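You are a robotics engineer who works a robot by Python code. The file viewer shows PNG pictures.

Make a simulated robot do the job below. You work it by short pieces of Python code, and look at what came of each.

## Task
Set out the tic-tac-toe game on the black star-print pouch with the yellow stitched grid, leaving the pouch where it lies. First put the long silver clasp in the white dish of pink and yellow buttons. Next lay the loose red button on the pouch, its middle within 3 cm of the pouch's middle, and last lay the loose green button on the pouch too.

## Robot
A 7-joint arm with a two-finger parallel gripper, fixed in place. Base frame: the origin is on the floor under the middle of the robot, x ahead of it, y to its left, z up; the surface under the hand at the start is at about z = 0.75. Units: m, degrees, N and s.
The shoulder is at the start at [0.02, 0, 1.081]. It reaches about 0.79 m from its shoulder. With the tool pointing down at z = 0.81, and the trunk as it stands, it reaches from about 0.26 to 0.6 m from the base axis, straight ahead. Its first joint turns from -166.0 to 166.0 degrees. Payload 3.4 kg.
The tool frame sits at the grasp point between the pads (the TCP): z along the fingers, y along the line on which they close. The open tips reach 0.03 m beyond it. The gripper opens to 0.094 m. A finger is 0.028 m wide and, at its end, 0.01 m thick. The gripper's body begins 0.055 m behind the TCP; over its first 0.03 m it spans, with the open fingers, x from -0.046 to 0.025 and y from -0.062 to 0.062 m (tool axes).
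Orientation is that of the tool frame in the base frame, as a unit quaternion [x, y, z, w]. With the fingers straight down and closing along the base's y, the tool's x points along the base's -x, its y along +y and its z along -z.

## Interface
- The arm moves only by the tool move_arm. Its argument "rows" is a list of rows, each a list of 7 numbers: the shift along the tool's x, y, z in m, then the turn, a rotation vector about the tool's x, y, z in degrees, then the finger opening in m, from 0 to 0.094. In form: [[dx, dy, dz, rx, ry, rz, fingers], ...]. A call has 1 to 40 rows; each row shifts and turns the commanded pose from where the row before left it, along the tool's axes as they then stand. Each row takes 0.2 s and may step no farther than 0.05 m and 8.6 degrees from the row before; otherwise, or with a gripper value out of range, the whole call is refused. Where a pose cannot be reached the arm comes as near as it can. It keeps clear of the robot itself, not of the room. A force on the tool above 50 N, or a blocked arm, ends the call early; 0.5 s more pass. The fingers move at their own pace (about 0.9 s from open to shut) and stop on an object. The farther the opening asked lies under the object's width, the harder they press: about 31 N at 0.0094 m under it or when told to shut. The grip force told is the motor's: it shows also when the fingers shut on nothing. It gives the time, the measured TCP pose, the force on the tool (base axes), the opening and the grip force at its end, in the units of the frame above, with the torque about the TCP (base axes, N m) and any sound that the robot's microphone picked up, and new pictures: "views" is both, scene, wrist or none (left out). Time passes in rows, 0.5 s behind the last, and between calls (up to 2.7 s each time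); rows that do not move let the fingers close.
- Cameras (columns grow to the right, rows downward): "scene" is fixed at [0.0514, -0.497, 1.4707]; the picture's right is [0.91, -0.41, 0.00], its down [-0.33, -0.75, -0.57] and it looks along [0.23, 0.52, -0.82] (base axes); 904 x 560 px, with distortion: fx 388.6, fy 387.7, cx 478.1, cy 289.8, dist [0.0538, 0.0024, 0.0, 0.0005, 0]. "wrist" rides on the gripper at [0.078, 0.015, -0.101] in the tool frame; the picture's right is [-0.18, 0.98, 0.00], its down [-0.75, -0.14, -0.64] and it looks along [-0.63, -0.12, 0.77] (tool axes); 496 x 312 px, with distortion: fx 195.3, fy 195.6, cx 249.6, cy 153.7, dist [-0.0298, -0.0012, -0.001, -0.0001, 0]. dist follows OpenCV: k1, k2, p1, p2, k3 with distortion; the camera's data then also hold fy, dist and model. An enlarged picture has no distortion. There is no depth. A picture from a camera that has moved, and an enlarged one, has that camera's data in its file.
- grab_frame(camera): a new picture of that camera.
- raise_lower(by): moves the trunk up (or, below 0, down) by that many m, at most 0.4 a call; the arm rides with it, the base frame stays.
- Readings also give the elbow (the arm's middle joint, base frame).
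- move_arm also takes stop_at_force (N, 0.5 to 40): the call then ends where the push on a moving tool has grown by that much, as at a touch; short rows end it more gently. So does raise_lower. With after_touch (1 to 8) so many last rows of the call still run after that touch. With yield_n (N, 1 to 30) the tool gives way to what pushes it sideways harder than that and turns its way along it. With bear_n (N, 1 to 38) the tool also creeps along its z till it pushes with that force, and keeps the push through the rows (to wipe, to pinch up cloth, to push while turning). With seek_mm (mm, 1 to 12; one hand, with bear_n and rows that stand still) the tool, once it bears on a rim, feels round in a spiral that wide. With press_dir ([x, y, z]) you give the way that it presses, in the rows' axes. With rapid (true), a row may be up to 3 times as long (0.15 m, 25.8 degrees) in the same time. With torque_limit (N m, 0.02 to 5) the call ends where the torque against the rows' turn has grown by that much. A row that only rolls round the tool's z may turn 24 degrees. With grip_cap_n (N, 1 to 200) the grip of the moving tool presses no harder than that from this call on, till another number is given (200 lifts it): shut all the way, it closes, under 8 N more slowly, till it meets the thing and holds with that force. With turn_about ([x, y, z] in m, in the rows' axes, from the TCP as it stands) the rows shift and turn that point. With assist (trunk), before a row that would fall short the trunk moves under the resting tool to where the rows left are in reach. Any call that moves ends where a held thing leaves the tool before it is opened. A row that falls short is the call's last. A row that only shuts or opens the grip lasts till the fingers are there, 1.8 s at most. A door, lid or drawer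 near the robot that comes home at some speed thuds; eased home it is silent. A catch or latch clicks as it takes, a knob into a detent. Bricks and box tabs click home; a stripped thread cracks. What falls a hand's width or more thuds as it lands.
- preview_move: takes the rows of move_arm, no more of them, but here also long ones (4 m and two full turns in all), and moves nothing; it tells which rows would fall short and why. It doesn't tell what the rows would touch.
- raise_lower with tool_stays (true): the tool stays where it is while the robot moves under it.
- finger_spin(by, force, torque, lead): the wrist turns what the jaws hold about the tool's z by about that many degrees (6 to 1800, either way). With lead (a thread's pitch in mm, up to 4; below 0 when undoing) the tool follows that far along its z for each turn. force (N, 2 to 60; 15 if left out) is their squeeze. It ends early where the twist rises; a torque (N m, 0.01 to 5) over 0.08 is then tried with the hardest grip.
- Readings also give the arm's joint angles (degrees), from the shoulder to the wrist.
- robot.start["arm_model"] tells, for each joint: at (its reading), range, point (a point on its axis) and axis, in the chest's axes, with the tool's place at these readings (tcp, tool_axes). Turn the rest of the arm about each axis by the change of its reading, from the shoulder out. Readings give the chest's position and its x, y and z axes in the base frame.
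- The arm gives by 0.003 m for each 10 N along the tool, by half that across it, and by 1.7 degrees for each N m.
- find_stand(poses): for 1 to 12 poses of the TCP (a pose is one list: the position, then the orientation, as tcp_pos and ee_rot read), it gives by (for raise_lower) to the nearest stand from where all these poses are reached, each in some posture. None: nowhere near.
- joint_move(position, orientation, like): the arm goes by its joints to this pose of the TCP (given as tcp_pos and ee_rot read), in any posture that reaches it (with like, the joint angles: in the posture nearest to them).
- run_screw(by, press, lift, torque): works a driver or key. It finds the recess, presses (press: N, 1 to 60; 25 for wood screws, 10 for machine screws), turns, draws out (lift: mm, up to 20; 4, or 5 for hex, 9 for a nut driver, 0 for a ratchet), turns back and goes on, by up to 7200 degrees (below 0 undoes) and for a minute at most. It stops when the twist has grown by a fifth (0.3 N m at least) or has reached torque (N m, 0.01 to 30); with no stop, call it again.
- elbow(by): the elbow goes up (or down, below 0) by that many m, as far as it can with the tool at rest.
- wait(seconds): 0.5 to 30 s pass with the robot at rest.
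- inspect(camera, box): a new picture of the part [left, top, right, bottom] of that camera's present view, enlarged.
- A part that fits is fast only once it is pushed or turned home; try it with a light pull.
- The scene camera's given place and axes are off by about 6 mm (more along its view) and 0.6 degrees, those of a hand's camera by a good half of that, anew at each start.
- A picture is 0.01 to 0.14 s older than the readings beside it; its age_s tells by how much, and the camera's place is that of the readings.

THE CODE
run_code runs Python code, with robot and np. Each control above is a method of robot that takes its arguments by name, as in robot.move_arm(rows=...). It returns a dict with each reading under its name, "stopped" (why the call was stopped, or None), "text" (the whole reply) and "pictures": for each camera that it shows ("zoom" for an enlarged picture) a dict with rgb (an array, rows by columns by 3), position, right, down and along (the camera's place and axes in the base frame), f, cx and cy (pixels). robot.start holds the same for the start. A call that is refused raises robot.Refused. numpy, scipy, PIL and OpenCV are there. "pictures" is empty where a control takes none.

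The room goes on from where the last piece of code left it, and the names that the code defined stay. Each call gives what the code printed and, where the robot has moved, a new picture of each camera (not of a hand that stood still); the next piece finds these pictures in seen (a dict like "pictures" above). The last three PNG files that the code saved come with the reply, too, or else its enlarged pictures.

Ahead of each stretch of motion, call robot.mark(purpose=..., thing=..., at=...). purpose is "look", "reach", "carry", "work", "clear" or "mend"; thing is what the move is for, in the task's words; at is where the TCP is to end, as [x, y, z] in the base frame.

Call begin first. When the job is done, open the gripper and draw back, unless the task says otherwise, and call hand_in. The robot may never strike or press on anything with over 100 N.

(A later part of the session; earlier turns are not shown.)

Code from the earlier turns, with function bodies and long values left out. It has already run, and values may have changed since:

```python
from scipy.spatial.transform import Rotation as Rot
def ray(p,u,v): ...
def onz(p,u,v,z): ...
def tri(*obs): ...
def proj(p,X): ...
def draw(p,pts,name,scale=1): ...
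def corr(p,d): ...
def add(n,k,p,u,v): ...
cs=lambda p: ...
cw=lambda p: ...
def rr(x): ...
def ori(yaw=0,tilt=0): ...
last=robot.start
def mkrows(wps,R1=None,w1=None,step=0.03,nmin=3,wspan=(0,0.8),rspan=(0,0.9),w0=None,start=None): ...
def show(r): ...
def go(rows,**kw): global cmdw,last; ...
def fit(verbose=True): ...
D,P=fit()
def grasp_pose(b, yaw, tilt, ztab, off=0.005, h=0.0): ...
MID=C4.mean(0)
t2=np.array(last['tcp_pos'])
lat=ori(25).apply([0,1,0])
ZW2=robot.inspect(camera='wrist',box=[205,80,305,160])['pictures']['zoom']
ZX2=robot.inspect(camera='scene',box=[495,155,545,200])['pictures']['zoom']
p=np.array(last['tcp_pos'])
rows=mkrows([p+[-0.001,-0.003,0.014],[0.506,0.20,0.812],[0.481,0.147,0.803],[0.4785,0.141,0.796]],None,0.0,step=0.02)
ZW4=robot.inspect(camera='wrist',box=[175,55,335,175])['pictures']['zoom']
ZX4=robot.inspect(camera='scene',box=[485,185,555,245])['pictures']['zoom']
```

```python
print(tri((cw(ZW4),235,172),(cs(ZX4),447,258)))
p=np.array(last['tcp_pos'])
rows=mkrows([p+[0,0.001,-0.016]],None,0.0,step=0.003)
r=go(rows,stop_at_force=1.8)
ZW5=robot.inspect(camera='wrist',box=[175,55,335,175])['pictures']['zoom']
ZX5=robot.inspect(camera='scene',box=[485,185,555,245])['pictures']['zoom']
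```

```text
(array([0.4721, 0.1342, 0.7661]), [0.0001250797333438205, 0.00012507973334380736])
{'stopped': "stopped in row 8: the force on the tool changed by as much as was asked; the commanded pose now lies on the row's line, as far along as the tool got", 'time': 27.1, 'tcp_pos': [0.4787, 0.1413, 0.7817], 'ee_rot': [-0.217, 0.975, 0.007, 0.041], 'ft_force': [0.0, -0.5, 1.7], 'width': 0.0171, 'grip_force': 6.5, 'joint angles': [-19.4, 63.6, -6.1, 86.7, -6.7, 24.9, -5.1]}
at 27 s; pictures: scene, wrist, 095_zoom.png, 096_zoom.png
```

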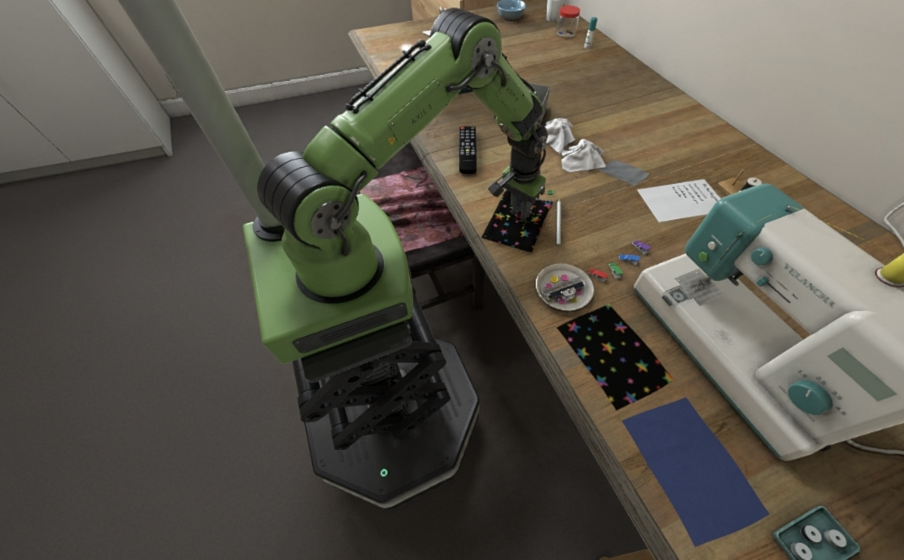

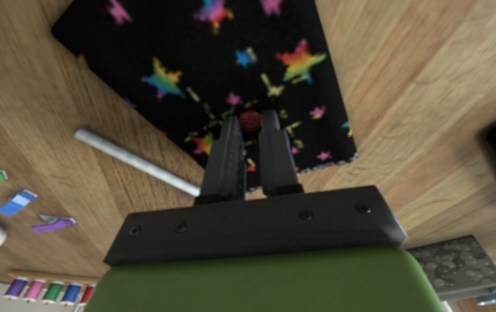

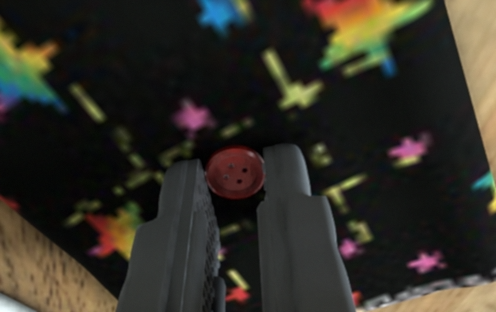

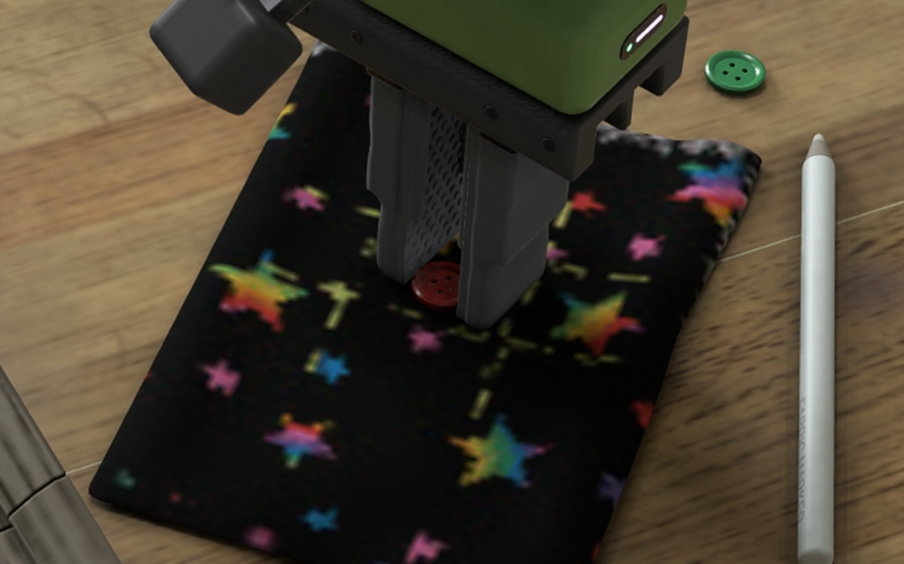

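```python
p=np.array(last['tcp_pos'])
robot.mark(purpose='clear',thing='loose red button',at=list(map(float,p+[0,0,0.022])))
rows=[[0,0,-0.0008,0,0,0,0.021],[0,0,0,0,0,0,0.028]]+mkrows([p+[0,0,0.022]],None,0.030,step=0.012,w0=0.028)
r=go(rows)
gG,RG=grasp_pose(P['green'],17.7,10,0.749,off=0.0055)
print(gG)
robot.mark(purpose='reach',thing='loose green button',at=list(map(float,gG)))
rows=mkrows([[0.54,0.163,0.818],gG+[-0.008,-0.003,0.027],gG+[0,0,0.017]],RG,0.030,step=0.028)
pv=robot.preview_move(rows=rows)['text'];print(pv)
if pv.startswith('every'):
    r=go(rows)
ZW6=robot.inspect(camera='wrist',box=[190,75,310,165])['pictures']['zoom']
ZX6=robot.inspect(camera='scene',box=[525,168,575,213])['pictures']['zoom']
ZV2=robot.inspect(camera='scene',box=[475,172,570,260])['pictures']['zoom']
```

```text
{'stopped': None, 'time': 29.4, 'tcp_pos': [0.4779, 0.1382, 0.8043], 'ee_rot': [-0.218, 0.975, 0.01, 0.042], 'ft_force': [-0.7, 0.0, 0.9], 'width': 0.0299, 'grip_force': 0.1, 'joint angles': [-19.2, 60.3, -6.1, 88.5, -7.0, 26.2, -5.4]}
[0.5981 0.184  0.781 ]
every row is in reach
{'stopped': None, 'time': 31.5, 'tcp_pos': [0.5981, 0.1862, 0.7969], 'ee_rot': [-0.155, 0.984, 0.011, 0.086], 'ft_force': [-0.3, -0.3, -0.2], 'width': 0.0299, 'grip_force': 0.1, 'joint angles': [-17.9, 83.4, -2.1, 32.6, -3.0, 54.1, 2.6]}
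at 31 s; pictures: scene, wrist, 101_zoom.png, 102_zoom.png, 103_zoom.png
```

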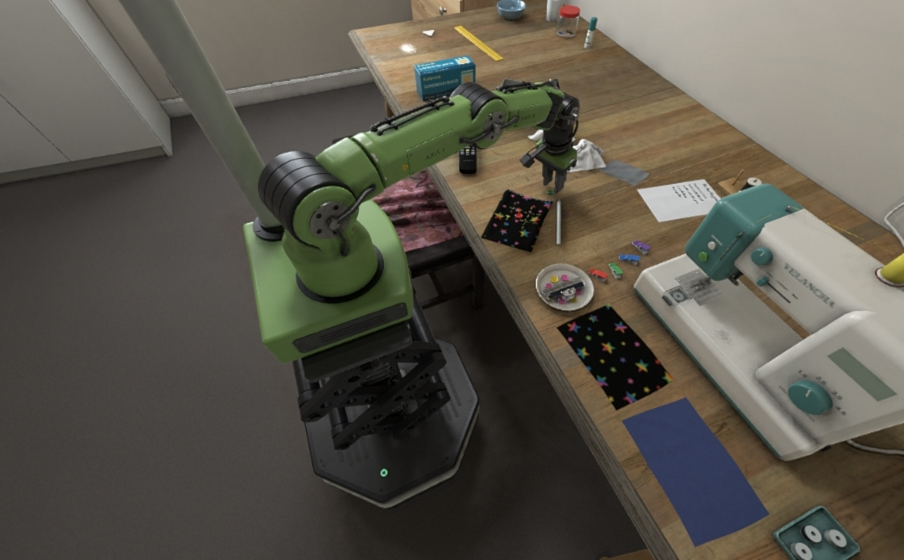

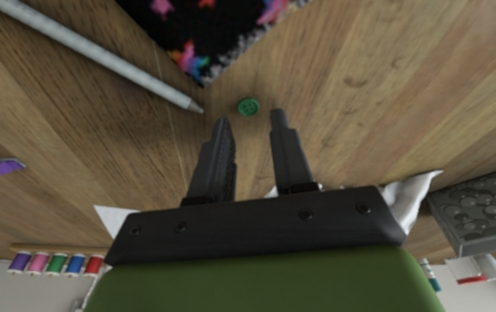

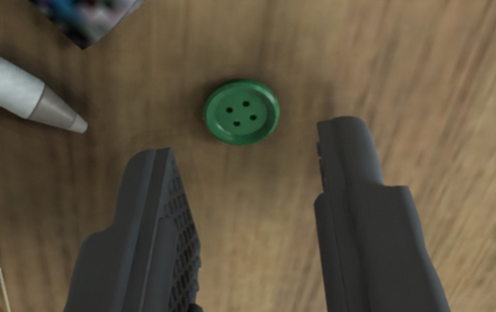

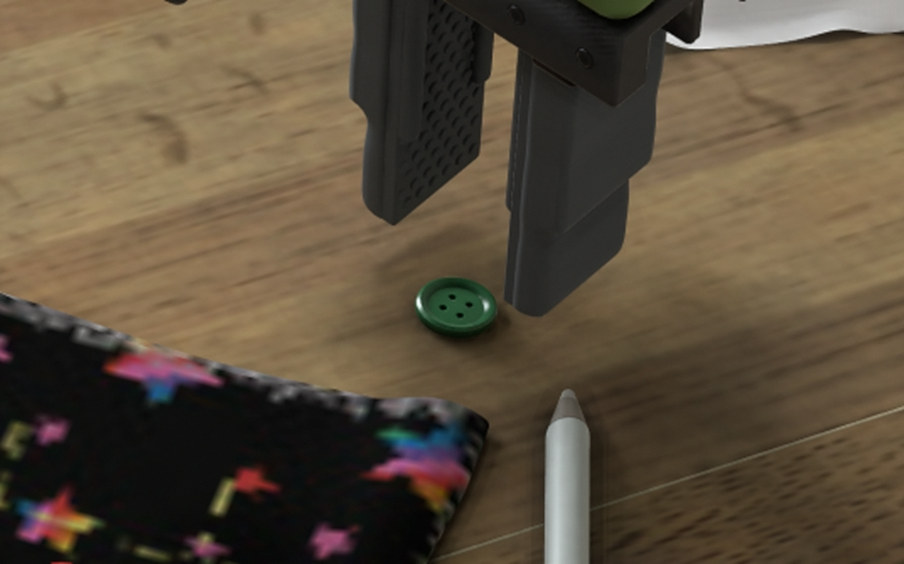

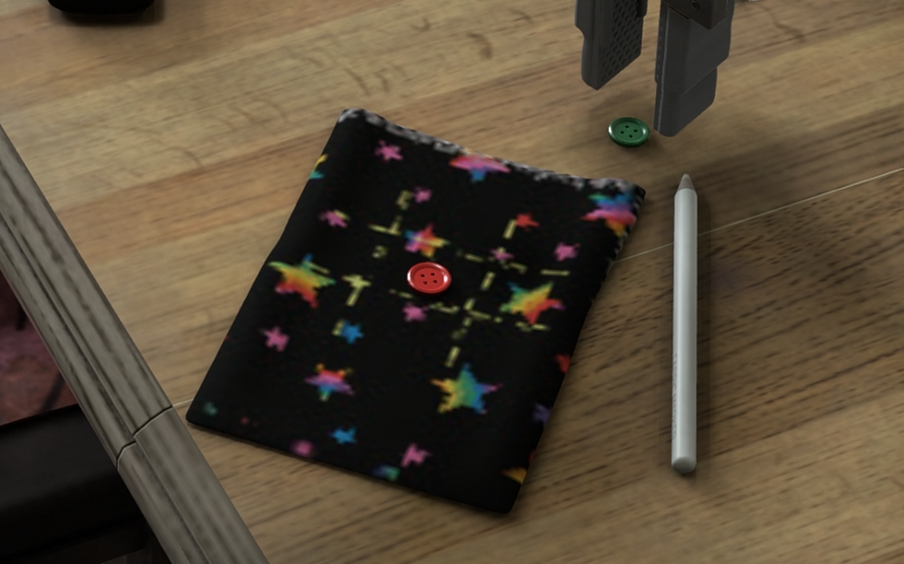

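```python
t3=np.array(last['tcp_pos']);R3=Rot.from_quat(last['ee_rot'])
b,e=tri((cw(ZW6),242,112),(cs(ZX6),456,305));print('green',b,e,'in tool',R3.inv().apply(b-t3))
f1,e=tri((cw(ZW6),317,123),(cs(ZX6),394,225));print('finger+ corner',f1,e,R3.inv().apply(f1-t3))
f2,e=tri((cw(ZW6),172,148),(cs(ZX6),505,301));print('finger- corner',f2,e,R3.inv().apply(f2-t3))
pt,e=tri((cw(ZW6),87,128),(cs(ZX6),568,390))
Y=Rot.from_euler('z',17.7,degrees=True).inv()
print('b - midcorner (radial, lat, z)',Y.apply(b-(f1+f2)/2),'pen',Y.apply(pt-(f1+f2)/2))
print('red',onz(cs(ZV2),429,277,.753),np.linalg.norm((onz(cs(ZV2),429,277,.753)-MID)[:2]))
for uv in [(400,345),(460,215),(530,285)]: print(onz(cs(ZV2),*uv,.752))
```

```text
green [0.5948 0.1821 0.7517] [0.00013568066766263362, 0.0001356806676625977] in tool [ 0.0122 -0.0027  0.0438]
finger+ corner [0.5851 0.1965 0.7662] [0.00041794117985717425, 0.0004179411798572152] [0.0144 0.0139 0.0286]
finger- corner [0.5956 0.1666 0.7652] [0.0004819336764267914, 0.00048193367642664086] [ 0.0138 -0.0177  0.0298]
b - midcorner (radial, lat, z) [ 0.0044 -0.0008 -0.0141] pen [-0.     -0.0365 -0.0116]
red [0.4736 0.1371 0.753 ] 0.011032788579219311
[0.4457 0.1087 0.752 ]
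[0.503  0.1649 0.752 ]
[0.5099 0.1174 0.752 ]
at 31 s; pictures: none, as the robot has not moved
```

```python
dd=Y.inv().apply([-0.0006,-0.0008,0])
rows=mkrows([t3+dd+[0,0,-0.010],t3+dd+[0,0,-0.021]],None,0.030,step=0.0035)
print(robot.preview_move(rows=rows)['text'])
r=go(rows,stop_at_force=2.0)
ZW7=robot.inspect(camera='wrist',box=[205,80,305,160])['pictures']['zoom']
ZX7=robot.inspect(camera='scene',box=[525,168,575,213])['pictures']['zoom']
```

```text
every row is in reach
{'stopped': "stopped in row 8: the force on the tool changed by as much as was asked; the commanded pose now lies on the row's line, as far along as the tool got", 'time': 33.7, 'tcp_pos': [0.5973, 0.1847, 0.7817], 'ee_rot': [-0.155, 0.984, 0.01, 0.085], 'ft_force': [-0.6, 0.0, 0.0], 'width': 0.0299, 'grip_force': 0.1, 'joint angles': [-17.9, 86.0, -2.0, 30.2, -2.9, 53.8, 2.5]}
at 34 s; pictures: scene, wrist, 107_zoom.png, 108_zoom.png
```

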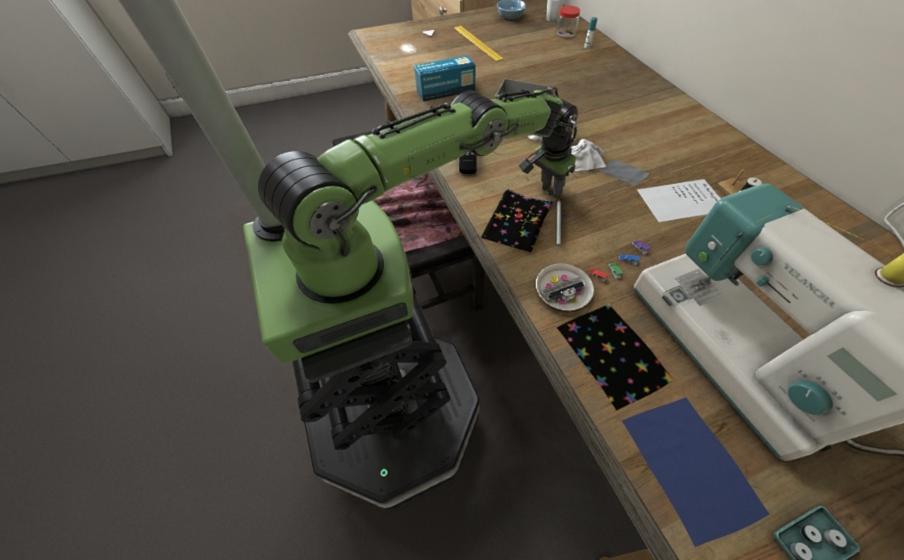

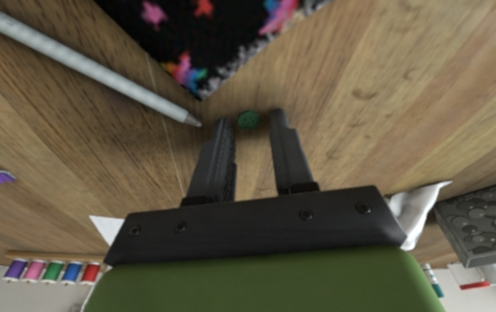

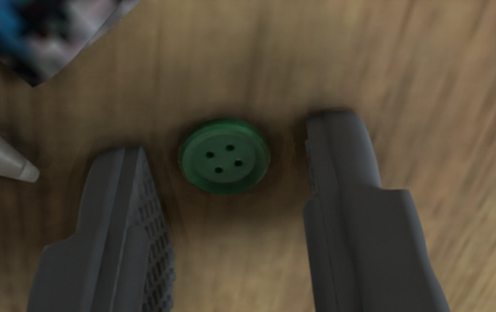

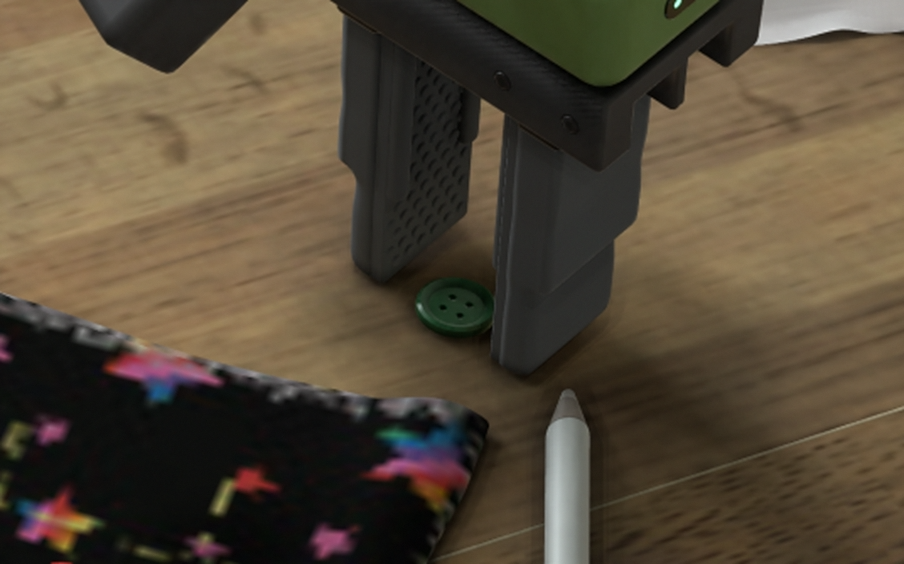

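```python
print(tri((cw(ZW7),307,118),(cs(ZX7),384,283)),tri((cw(ZW7),224,157),(cs(ZX7),456,305)))
r=go([[0,0,0,0,0,0,0.0]],grip_cap_n=8)
ZW8=robot.inspect(camera='wrist',box=[205,80,305,160])['pictures']['zoom']
ZX8=robot.inspect(camera='scene',box=[525,168,575,213])['pictures']['zoom']
```

```text
(array([0.5845, 0.1958, 0.7502]), [0.00011960597278841286, 0.00011960597278841912]) (array([0.594 , 0.1815, 0.752 ]), [0.0002471625157047727, 0.0002471625157046971])
{'stopped': None, 'time': 35.6, 'tcp_pos': [0.5971, 0.1842, 0.7815], 'ee_rot': [-0.152, 0.985, 0.011, 0.084], 'ft_force': [-0.8, -0.5, 1.2], 'width': 0.0171, 'grip_force': 6.3, 'joint angles': [-17.8, 85.9, -1.9, 30.5, -2.8, 53.7, 2.7]}
at 36 s; pictures: scene, wrist, 111_zoom.png, 112_zoom.png
```

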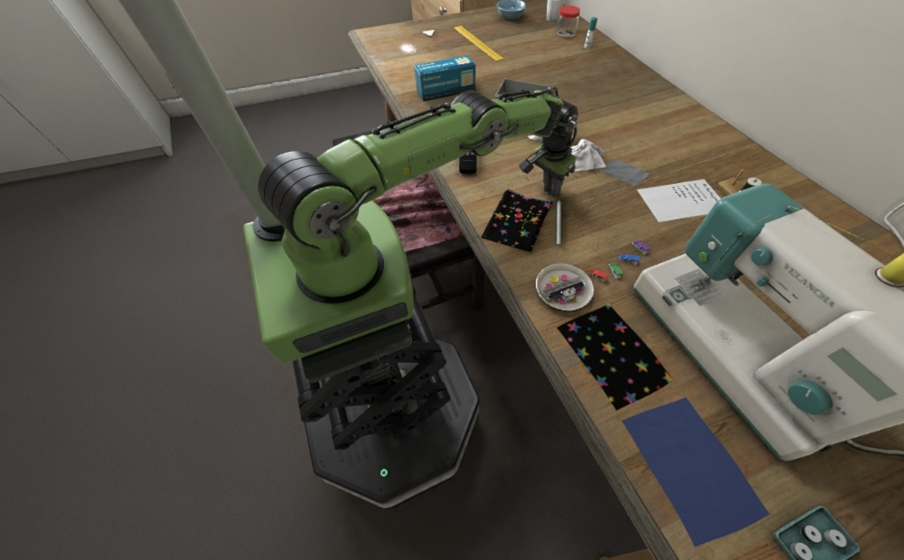

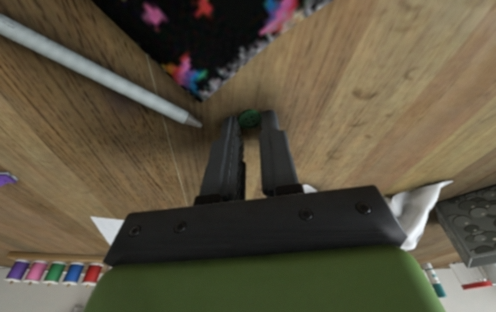

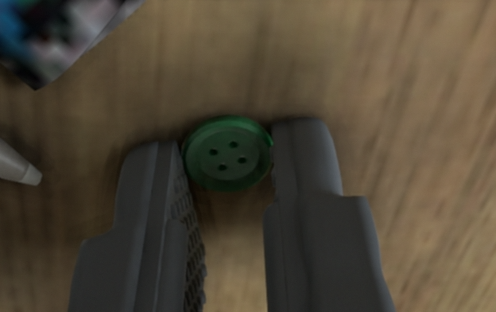

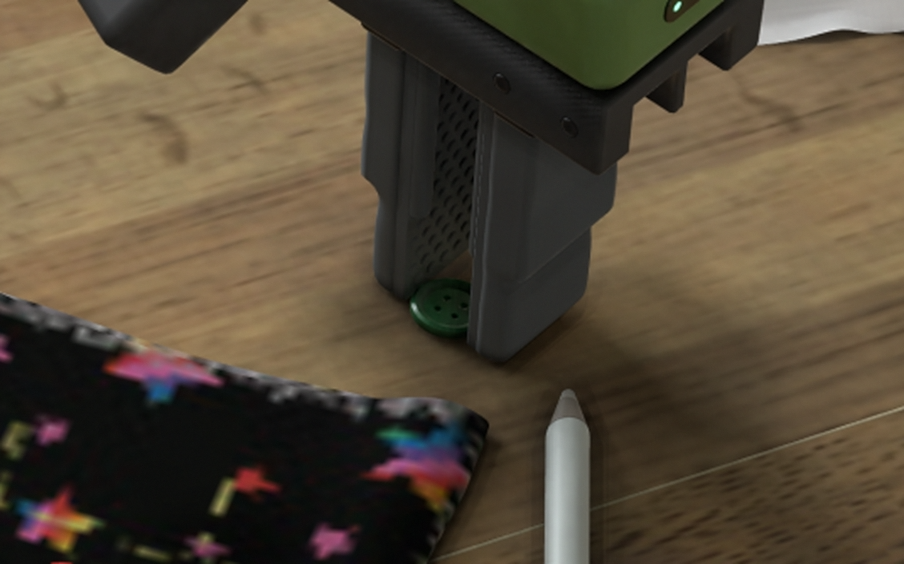

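```python
p=np.array(last['tcp_pos'])
robot.mark(purpose='carry',thing='loose green button',at=[0.504,0.166,0.784])
rows=mkrows([p+[-0.003,-0.0005,0.014],[0.552,0.175,0.809],[0.510,0.167,0.802],[0.504,0.166,0.795]],None,0.0,step=0.018)
r=go(rows)
ZW9=robot.inspect(camera='wrist',box=[175,55,335,175])['pictures']['zoom']
ZX9=robot.inspect(camera='scene',box=[485,185,555,245])['pictures']['zoom']
```

```text
{'stopped': None, 'time': 38.5, 'tcp_pos': [0.5045, 0.1663, 0.797], 'ee_rot': [-0.152, 0.985, 0.011, 0.085], 'ft_force': [-0.2, -0.4, -0.7], 'width': 0.0171, 'grip_force': 5.8, 'joint angles': [-20.5, 63.4, -3.1, 82.7, -2.5, 24.0, 3.0]}
at 39 s; pictures: scene, wrist, 115_zoom.png, 116_zoom.png
```

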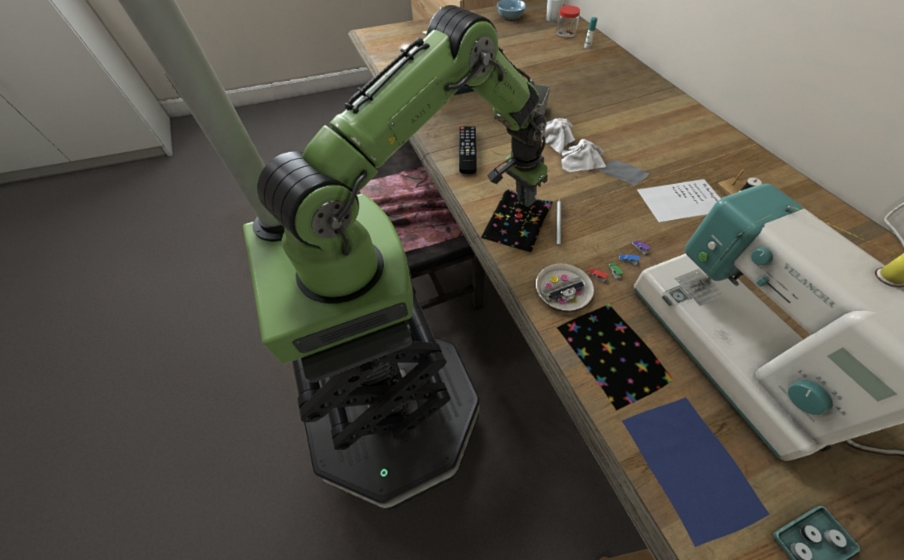

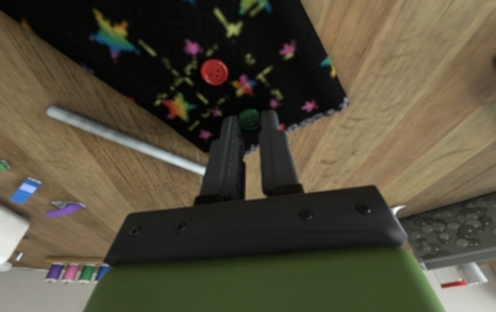

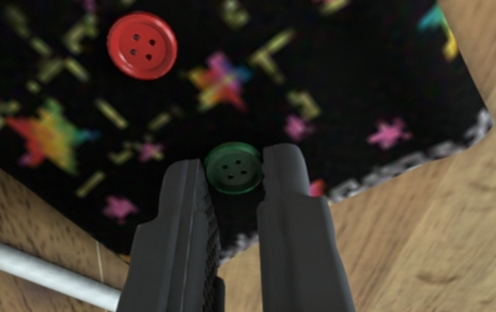

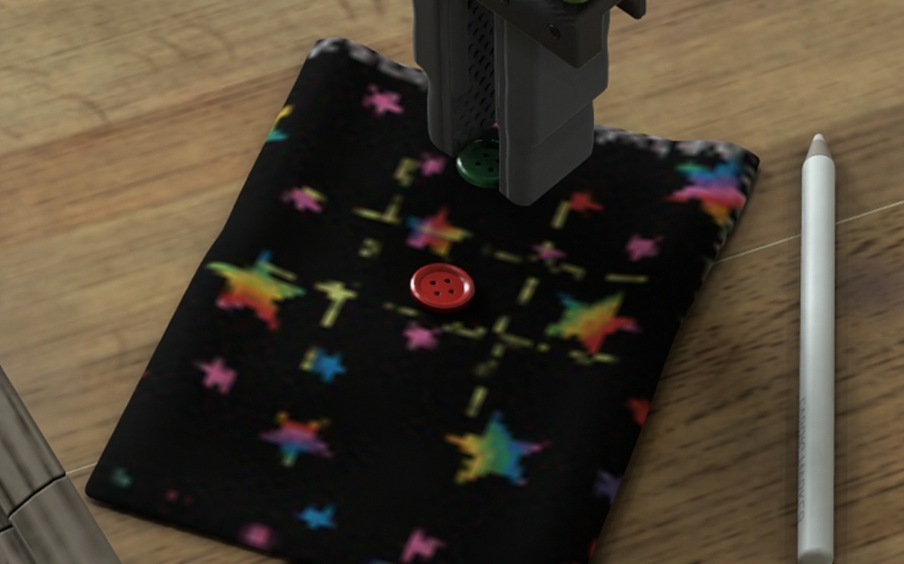

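```python
print(tri((cw(ZW9),234,167),(cs(ZX9),485,162)))
p=np.array(last['tcp_pos'])
rows=mkrows([p+[0,-0.001,-0.017]],None,0.0,step=0.003)
r=go(rows,stop_at_force=1.8)
ZW10=robot.inspect(camera='wrist',box=[175,55,335,175])['pictures']['zoom']
ZX10=robot.inspect(camera='scene',box=[485,185,555,245])['pictures']['zoom']
```

```text
(array([0.5004, 0.1642, 0.766 ]), [0.00039847280554185455, 0.0003984728055418041])
{'stopped': "stopped in row 8: the force on the tool changed by as much as was asked; the commanded pose now lies on the row's line, as far along as the tool got", 'time': 40.6, 'tcp_pos': [0.5052, 0.1657, 0.7831], 'ee_rot': [-0.152, 0.985, 0.011, 0.085], 'ft_force': [-0.8, -0.1, 1.6], 'width': 0.0171, 'grip_force': 5.9, 'joint angles': [-20.4, 65.3, -3.1, 81.8, -2.5, 23.0, 2.9]}
at 41 s; pictures: scene, wrist, 119_zoom.png, 120_zoom.png
```

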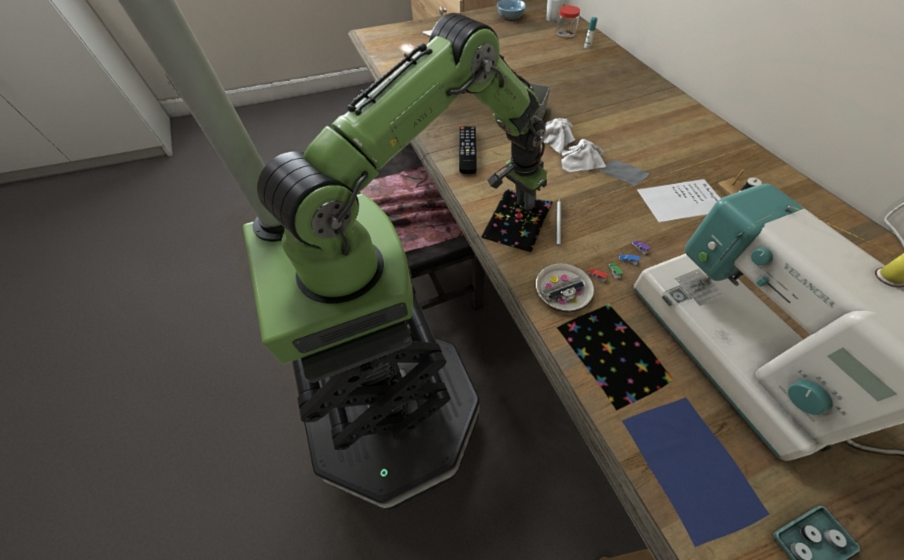

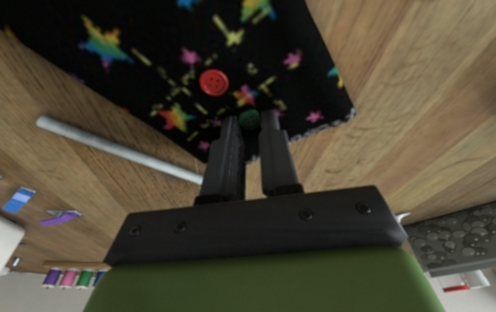

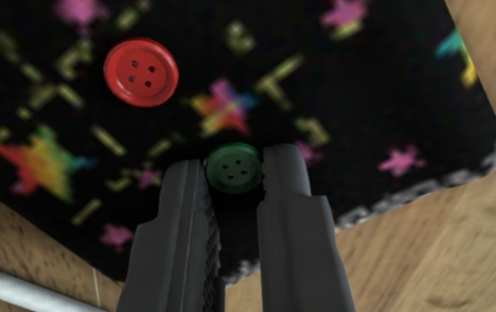

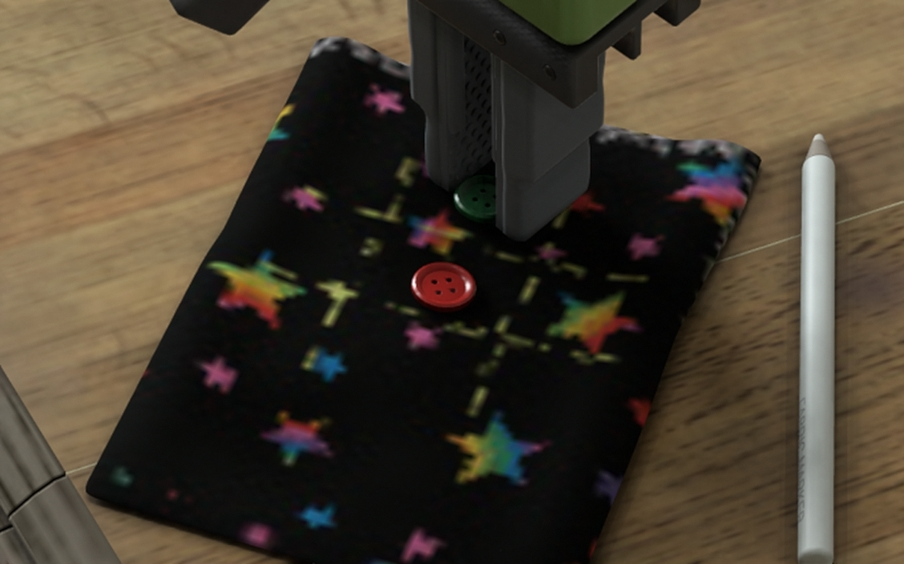

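```python
p=np.array(last['tcp_pos'])
end=p+[-0.045,0.0,0.13]
robot.mark(purpose='clear',thing='loose green button',at=list(map(float,end)))
rows=[[0,0,-0.0008,0,0,0,0.021],[0,0,0,0,0,0,0.028]]+mkrows([p+[-0.002,0,0.03],end],None,0.094,step=0.028,w0=0.028,wspan=(0.3,0.9))
r=go(rows)
ZV3=robot.inspect(camera='scene',box=[475,172,570,260])['pictures']['zoom']
ZU4=robot.inspect(camera='scene',box=[520,230,670,330])['pictures']['zoom']
ZW11=robot.inspect(camera='wrist',box=[120,0,330,140])['pictures']['zoom']
```

```text
{'stopped': None, 'time': 43.0, 'tcp_pos': [0.4602, 0.1657, 0.9132], 'ee_rot': [-0.153, 0.984, 0.013, 0.088], 'ft_force': [-0.5, -0.4, 0.0], 'width': 0.0938, 'grip_force': 0.1, 'joint angles': [-22.4, 42.5, -2.7, 98.5, -1.4, 28.7, 3.8]}
at 43 s; pictures: scene, wrist, 123_zoom.png, 124_zoom.png, 125_zoom.png
```

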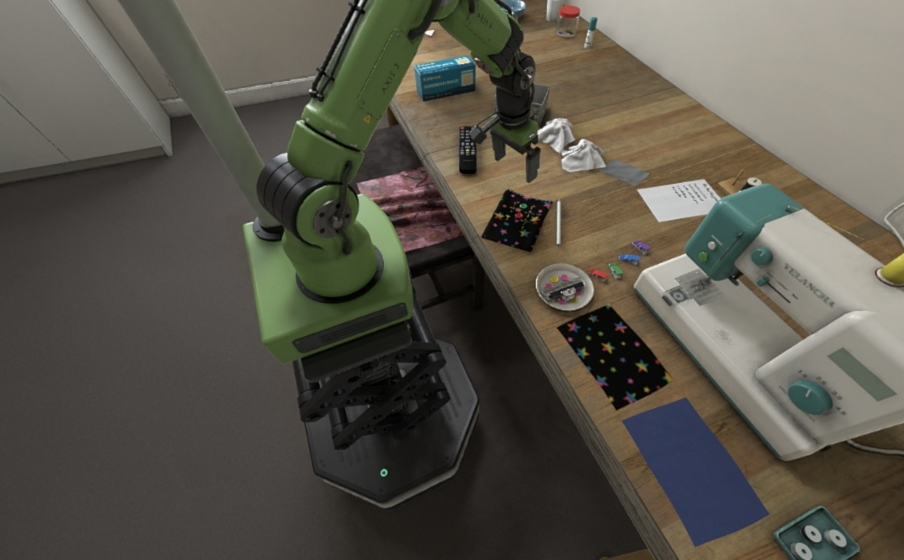

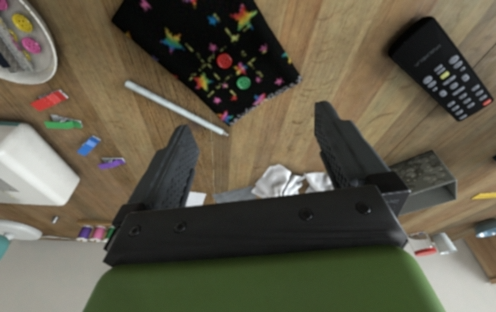

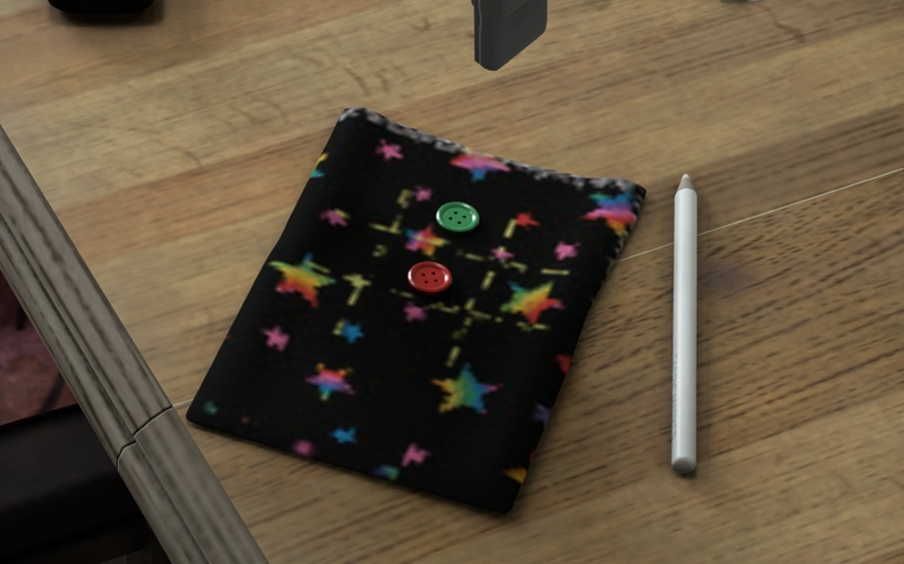

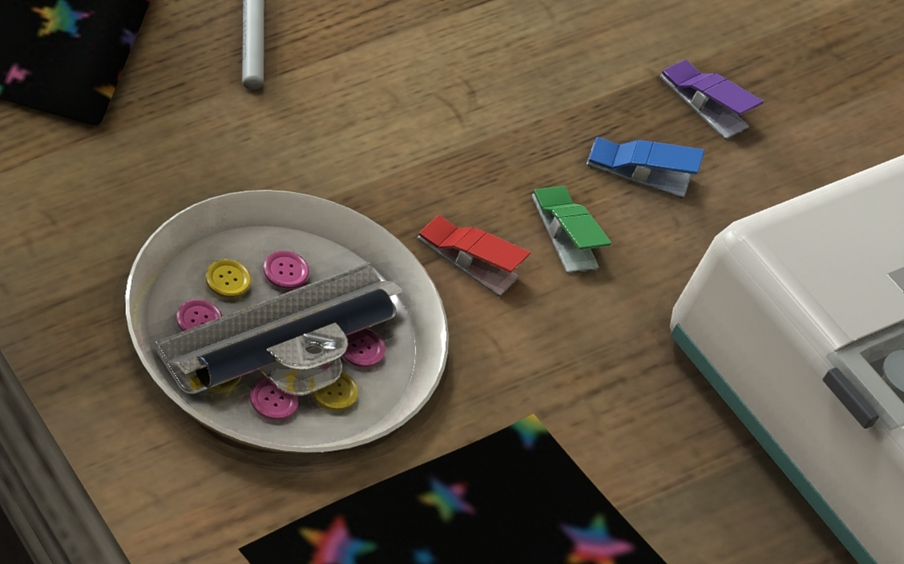

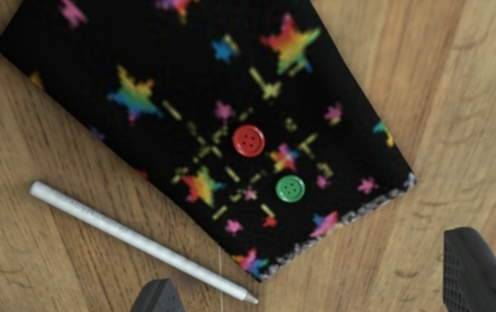

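```python
C5=np.array([onz(cs(ZV3),*uv,.7505) for uv in [(346,108),(647,189),(510,514),(186,419)]]);M2=C5.mean(0)
rd=tri((cs(ZV3),430,276),(cw(ZW11),248,140))[0];gr=tri((cs(ZV3),457,216),(cw(ZW11),290,188))[0]
print('pouch shift',M2-MID,'red',rd,np.linalg.norm((rd-M2)[:2]),'green',gr,np.linalg.norm((gr-M2)[:2]))
```

```text
pouch shift [0.0002 0.0009 0.    ] red [0.4744 0.1374 0.7531] 0.010956603614350064 green [0.5012 0.1639 0.7532] 0.04868189220107038
at 43 s; pictures: none, as the robot has not moved
```

Request:
hand_in()

```text
Handed in.
```

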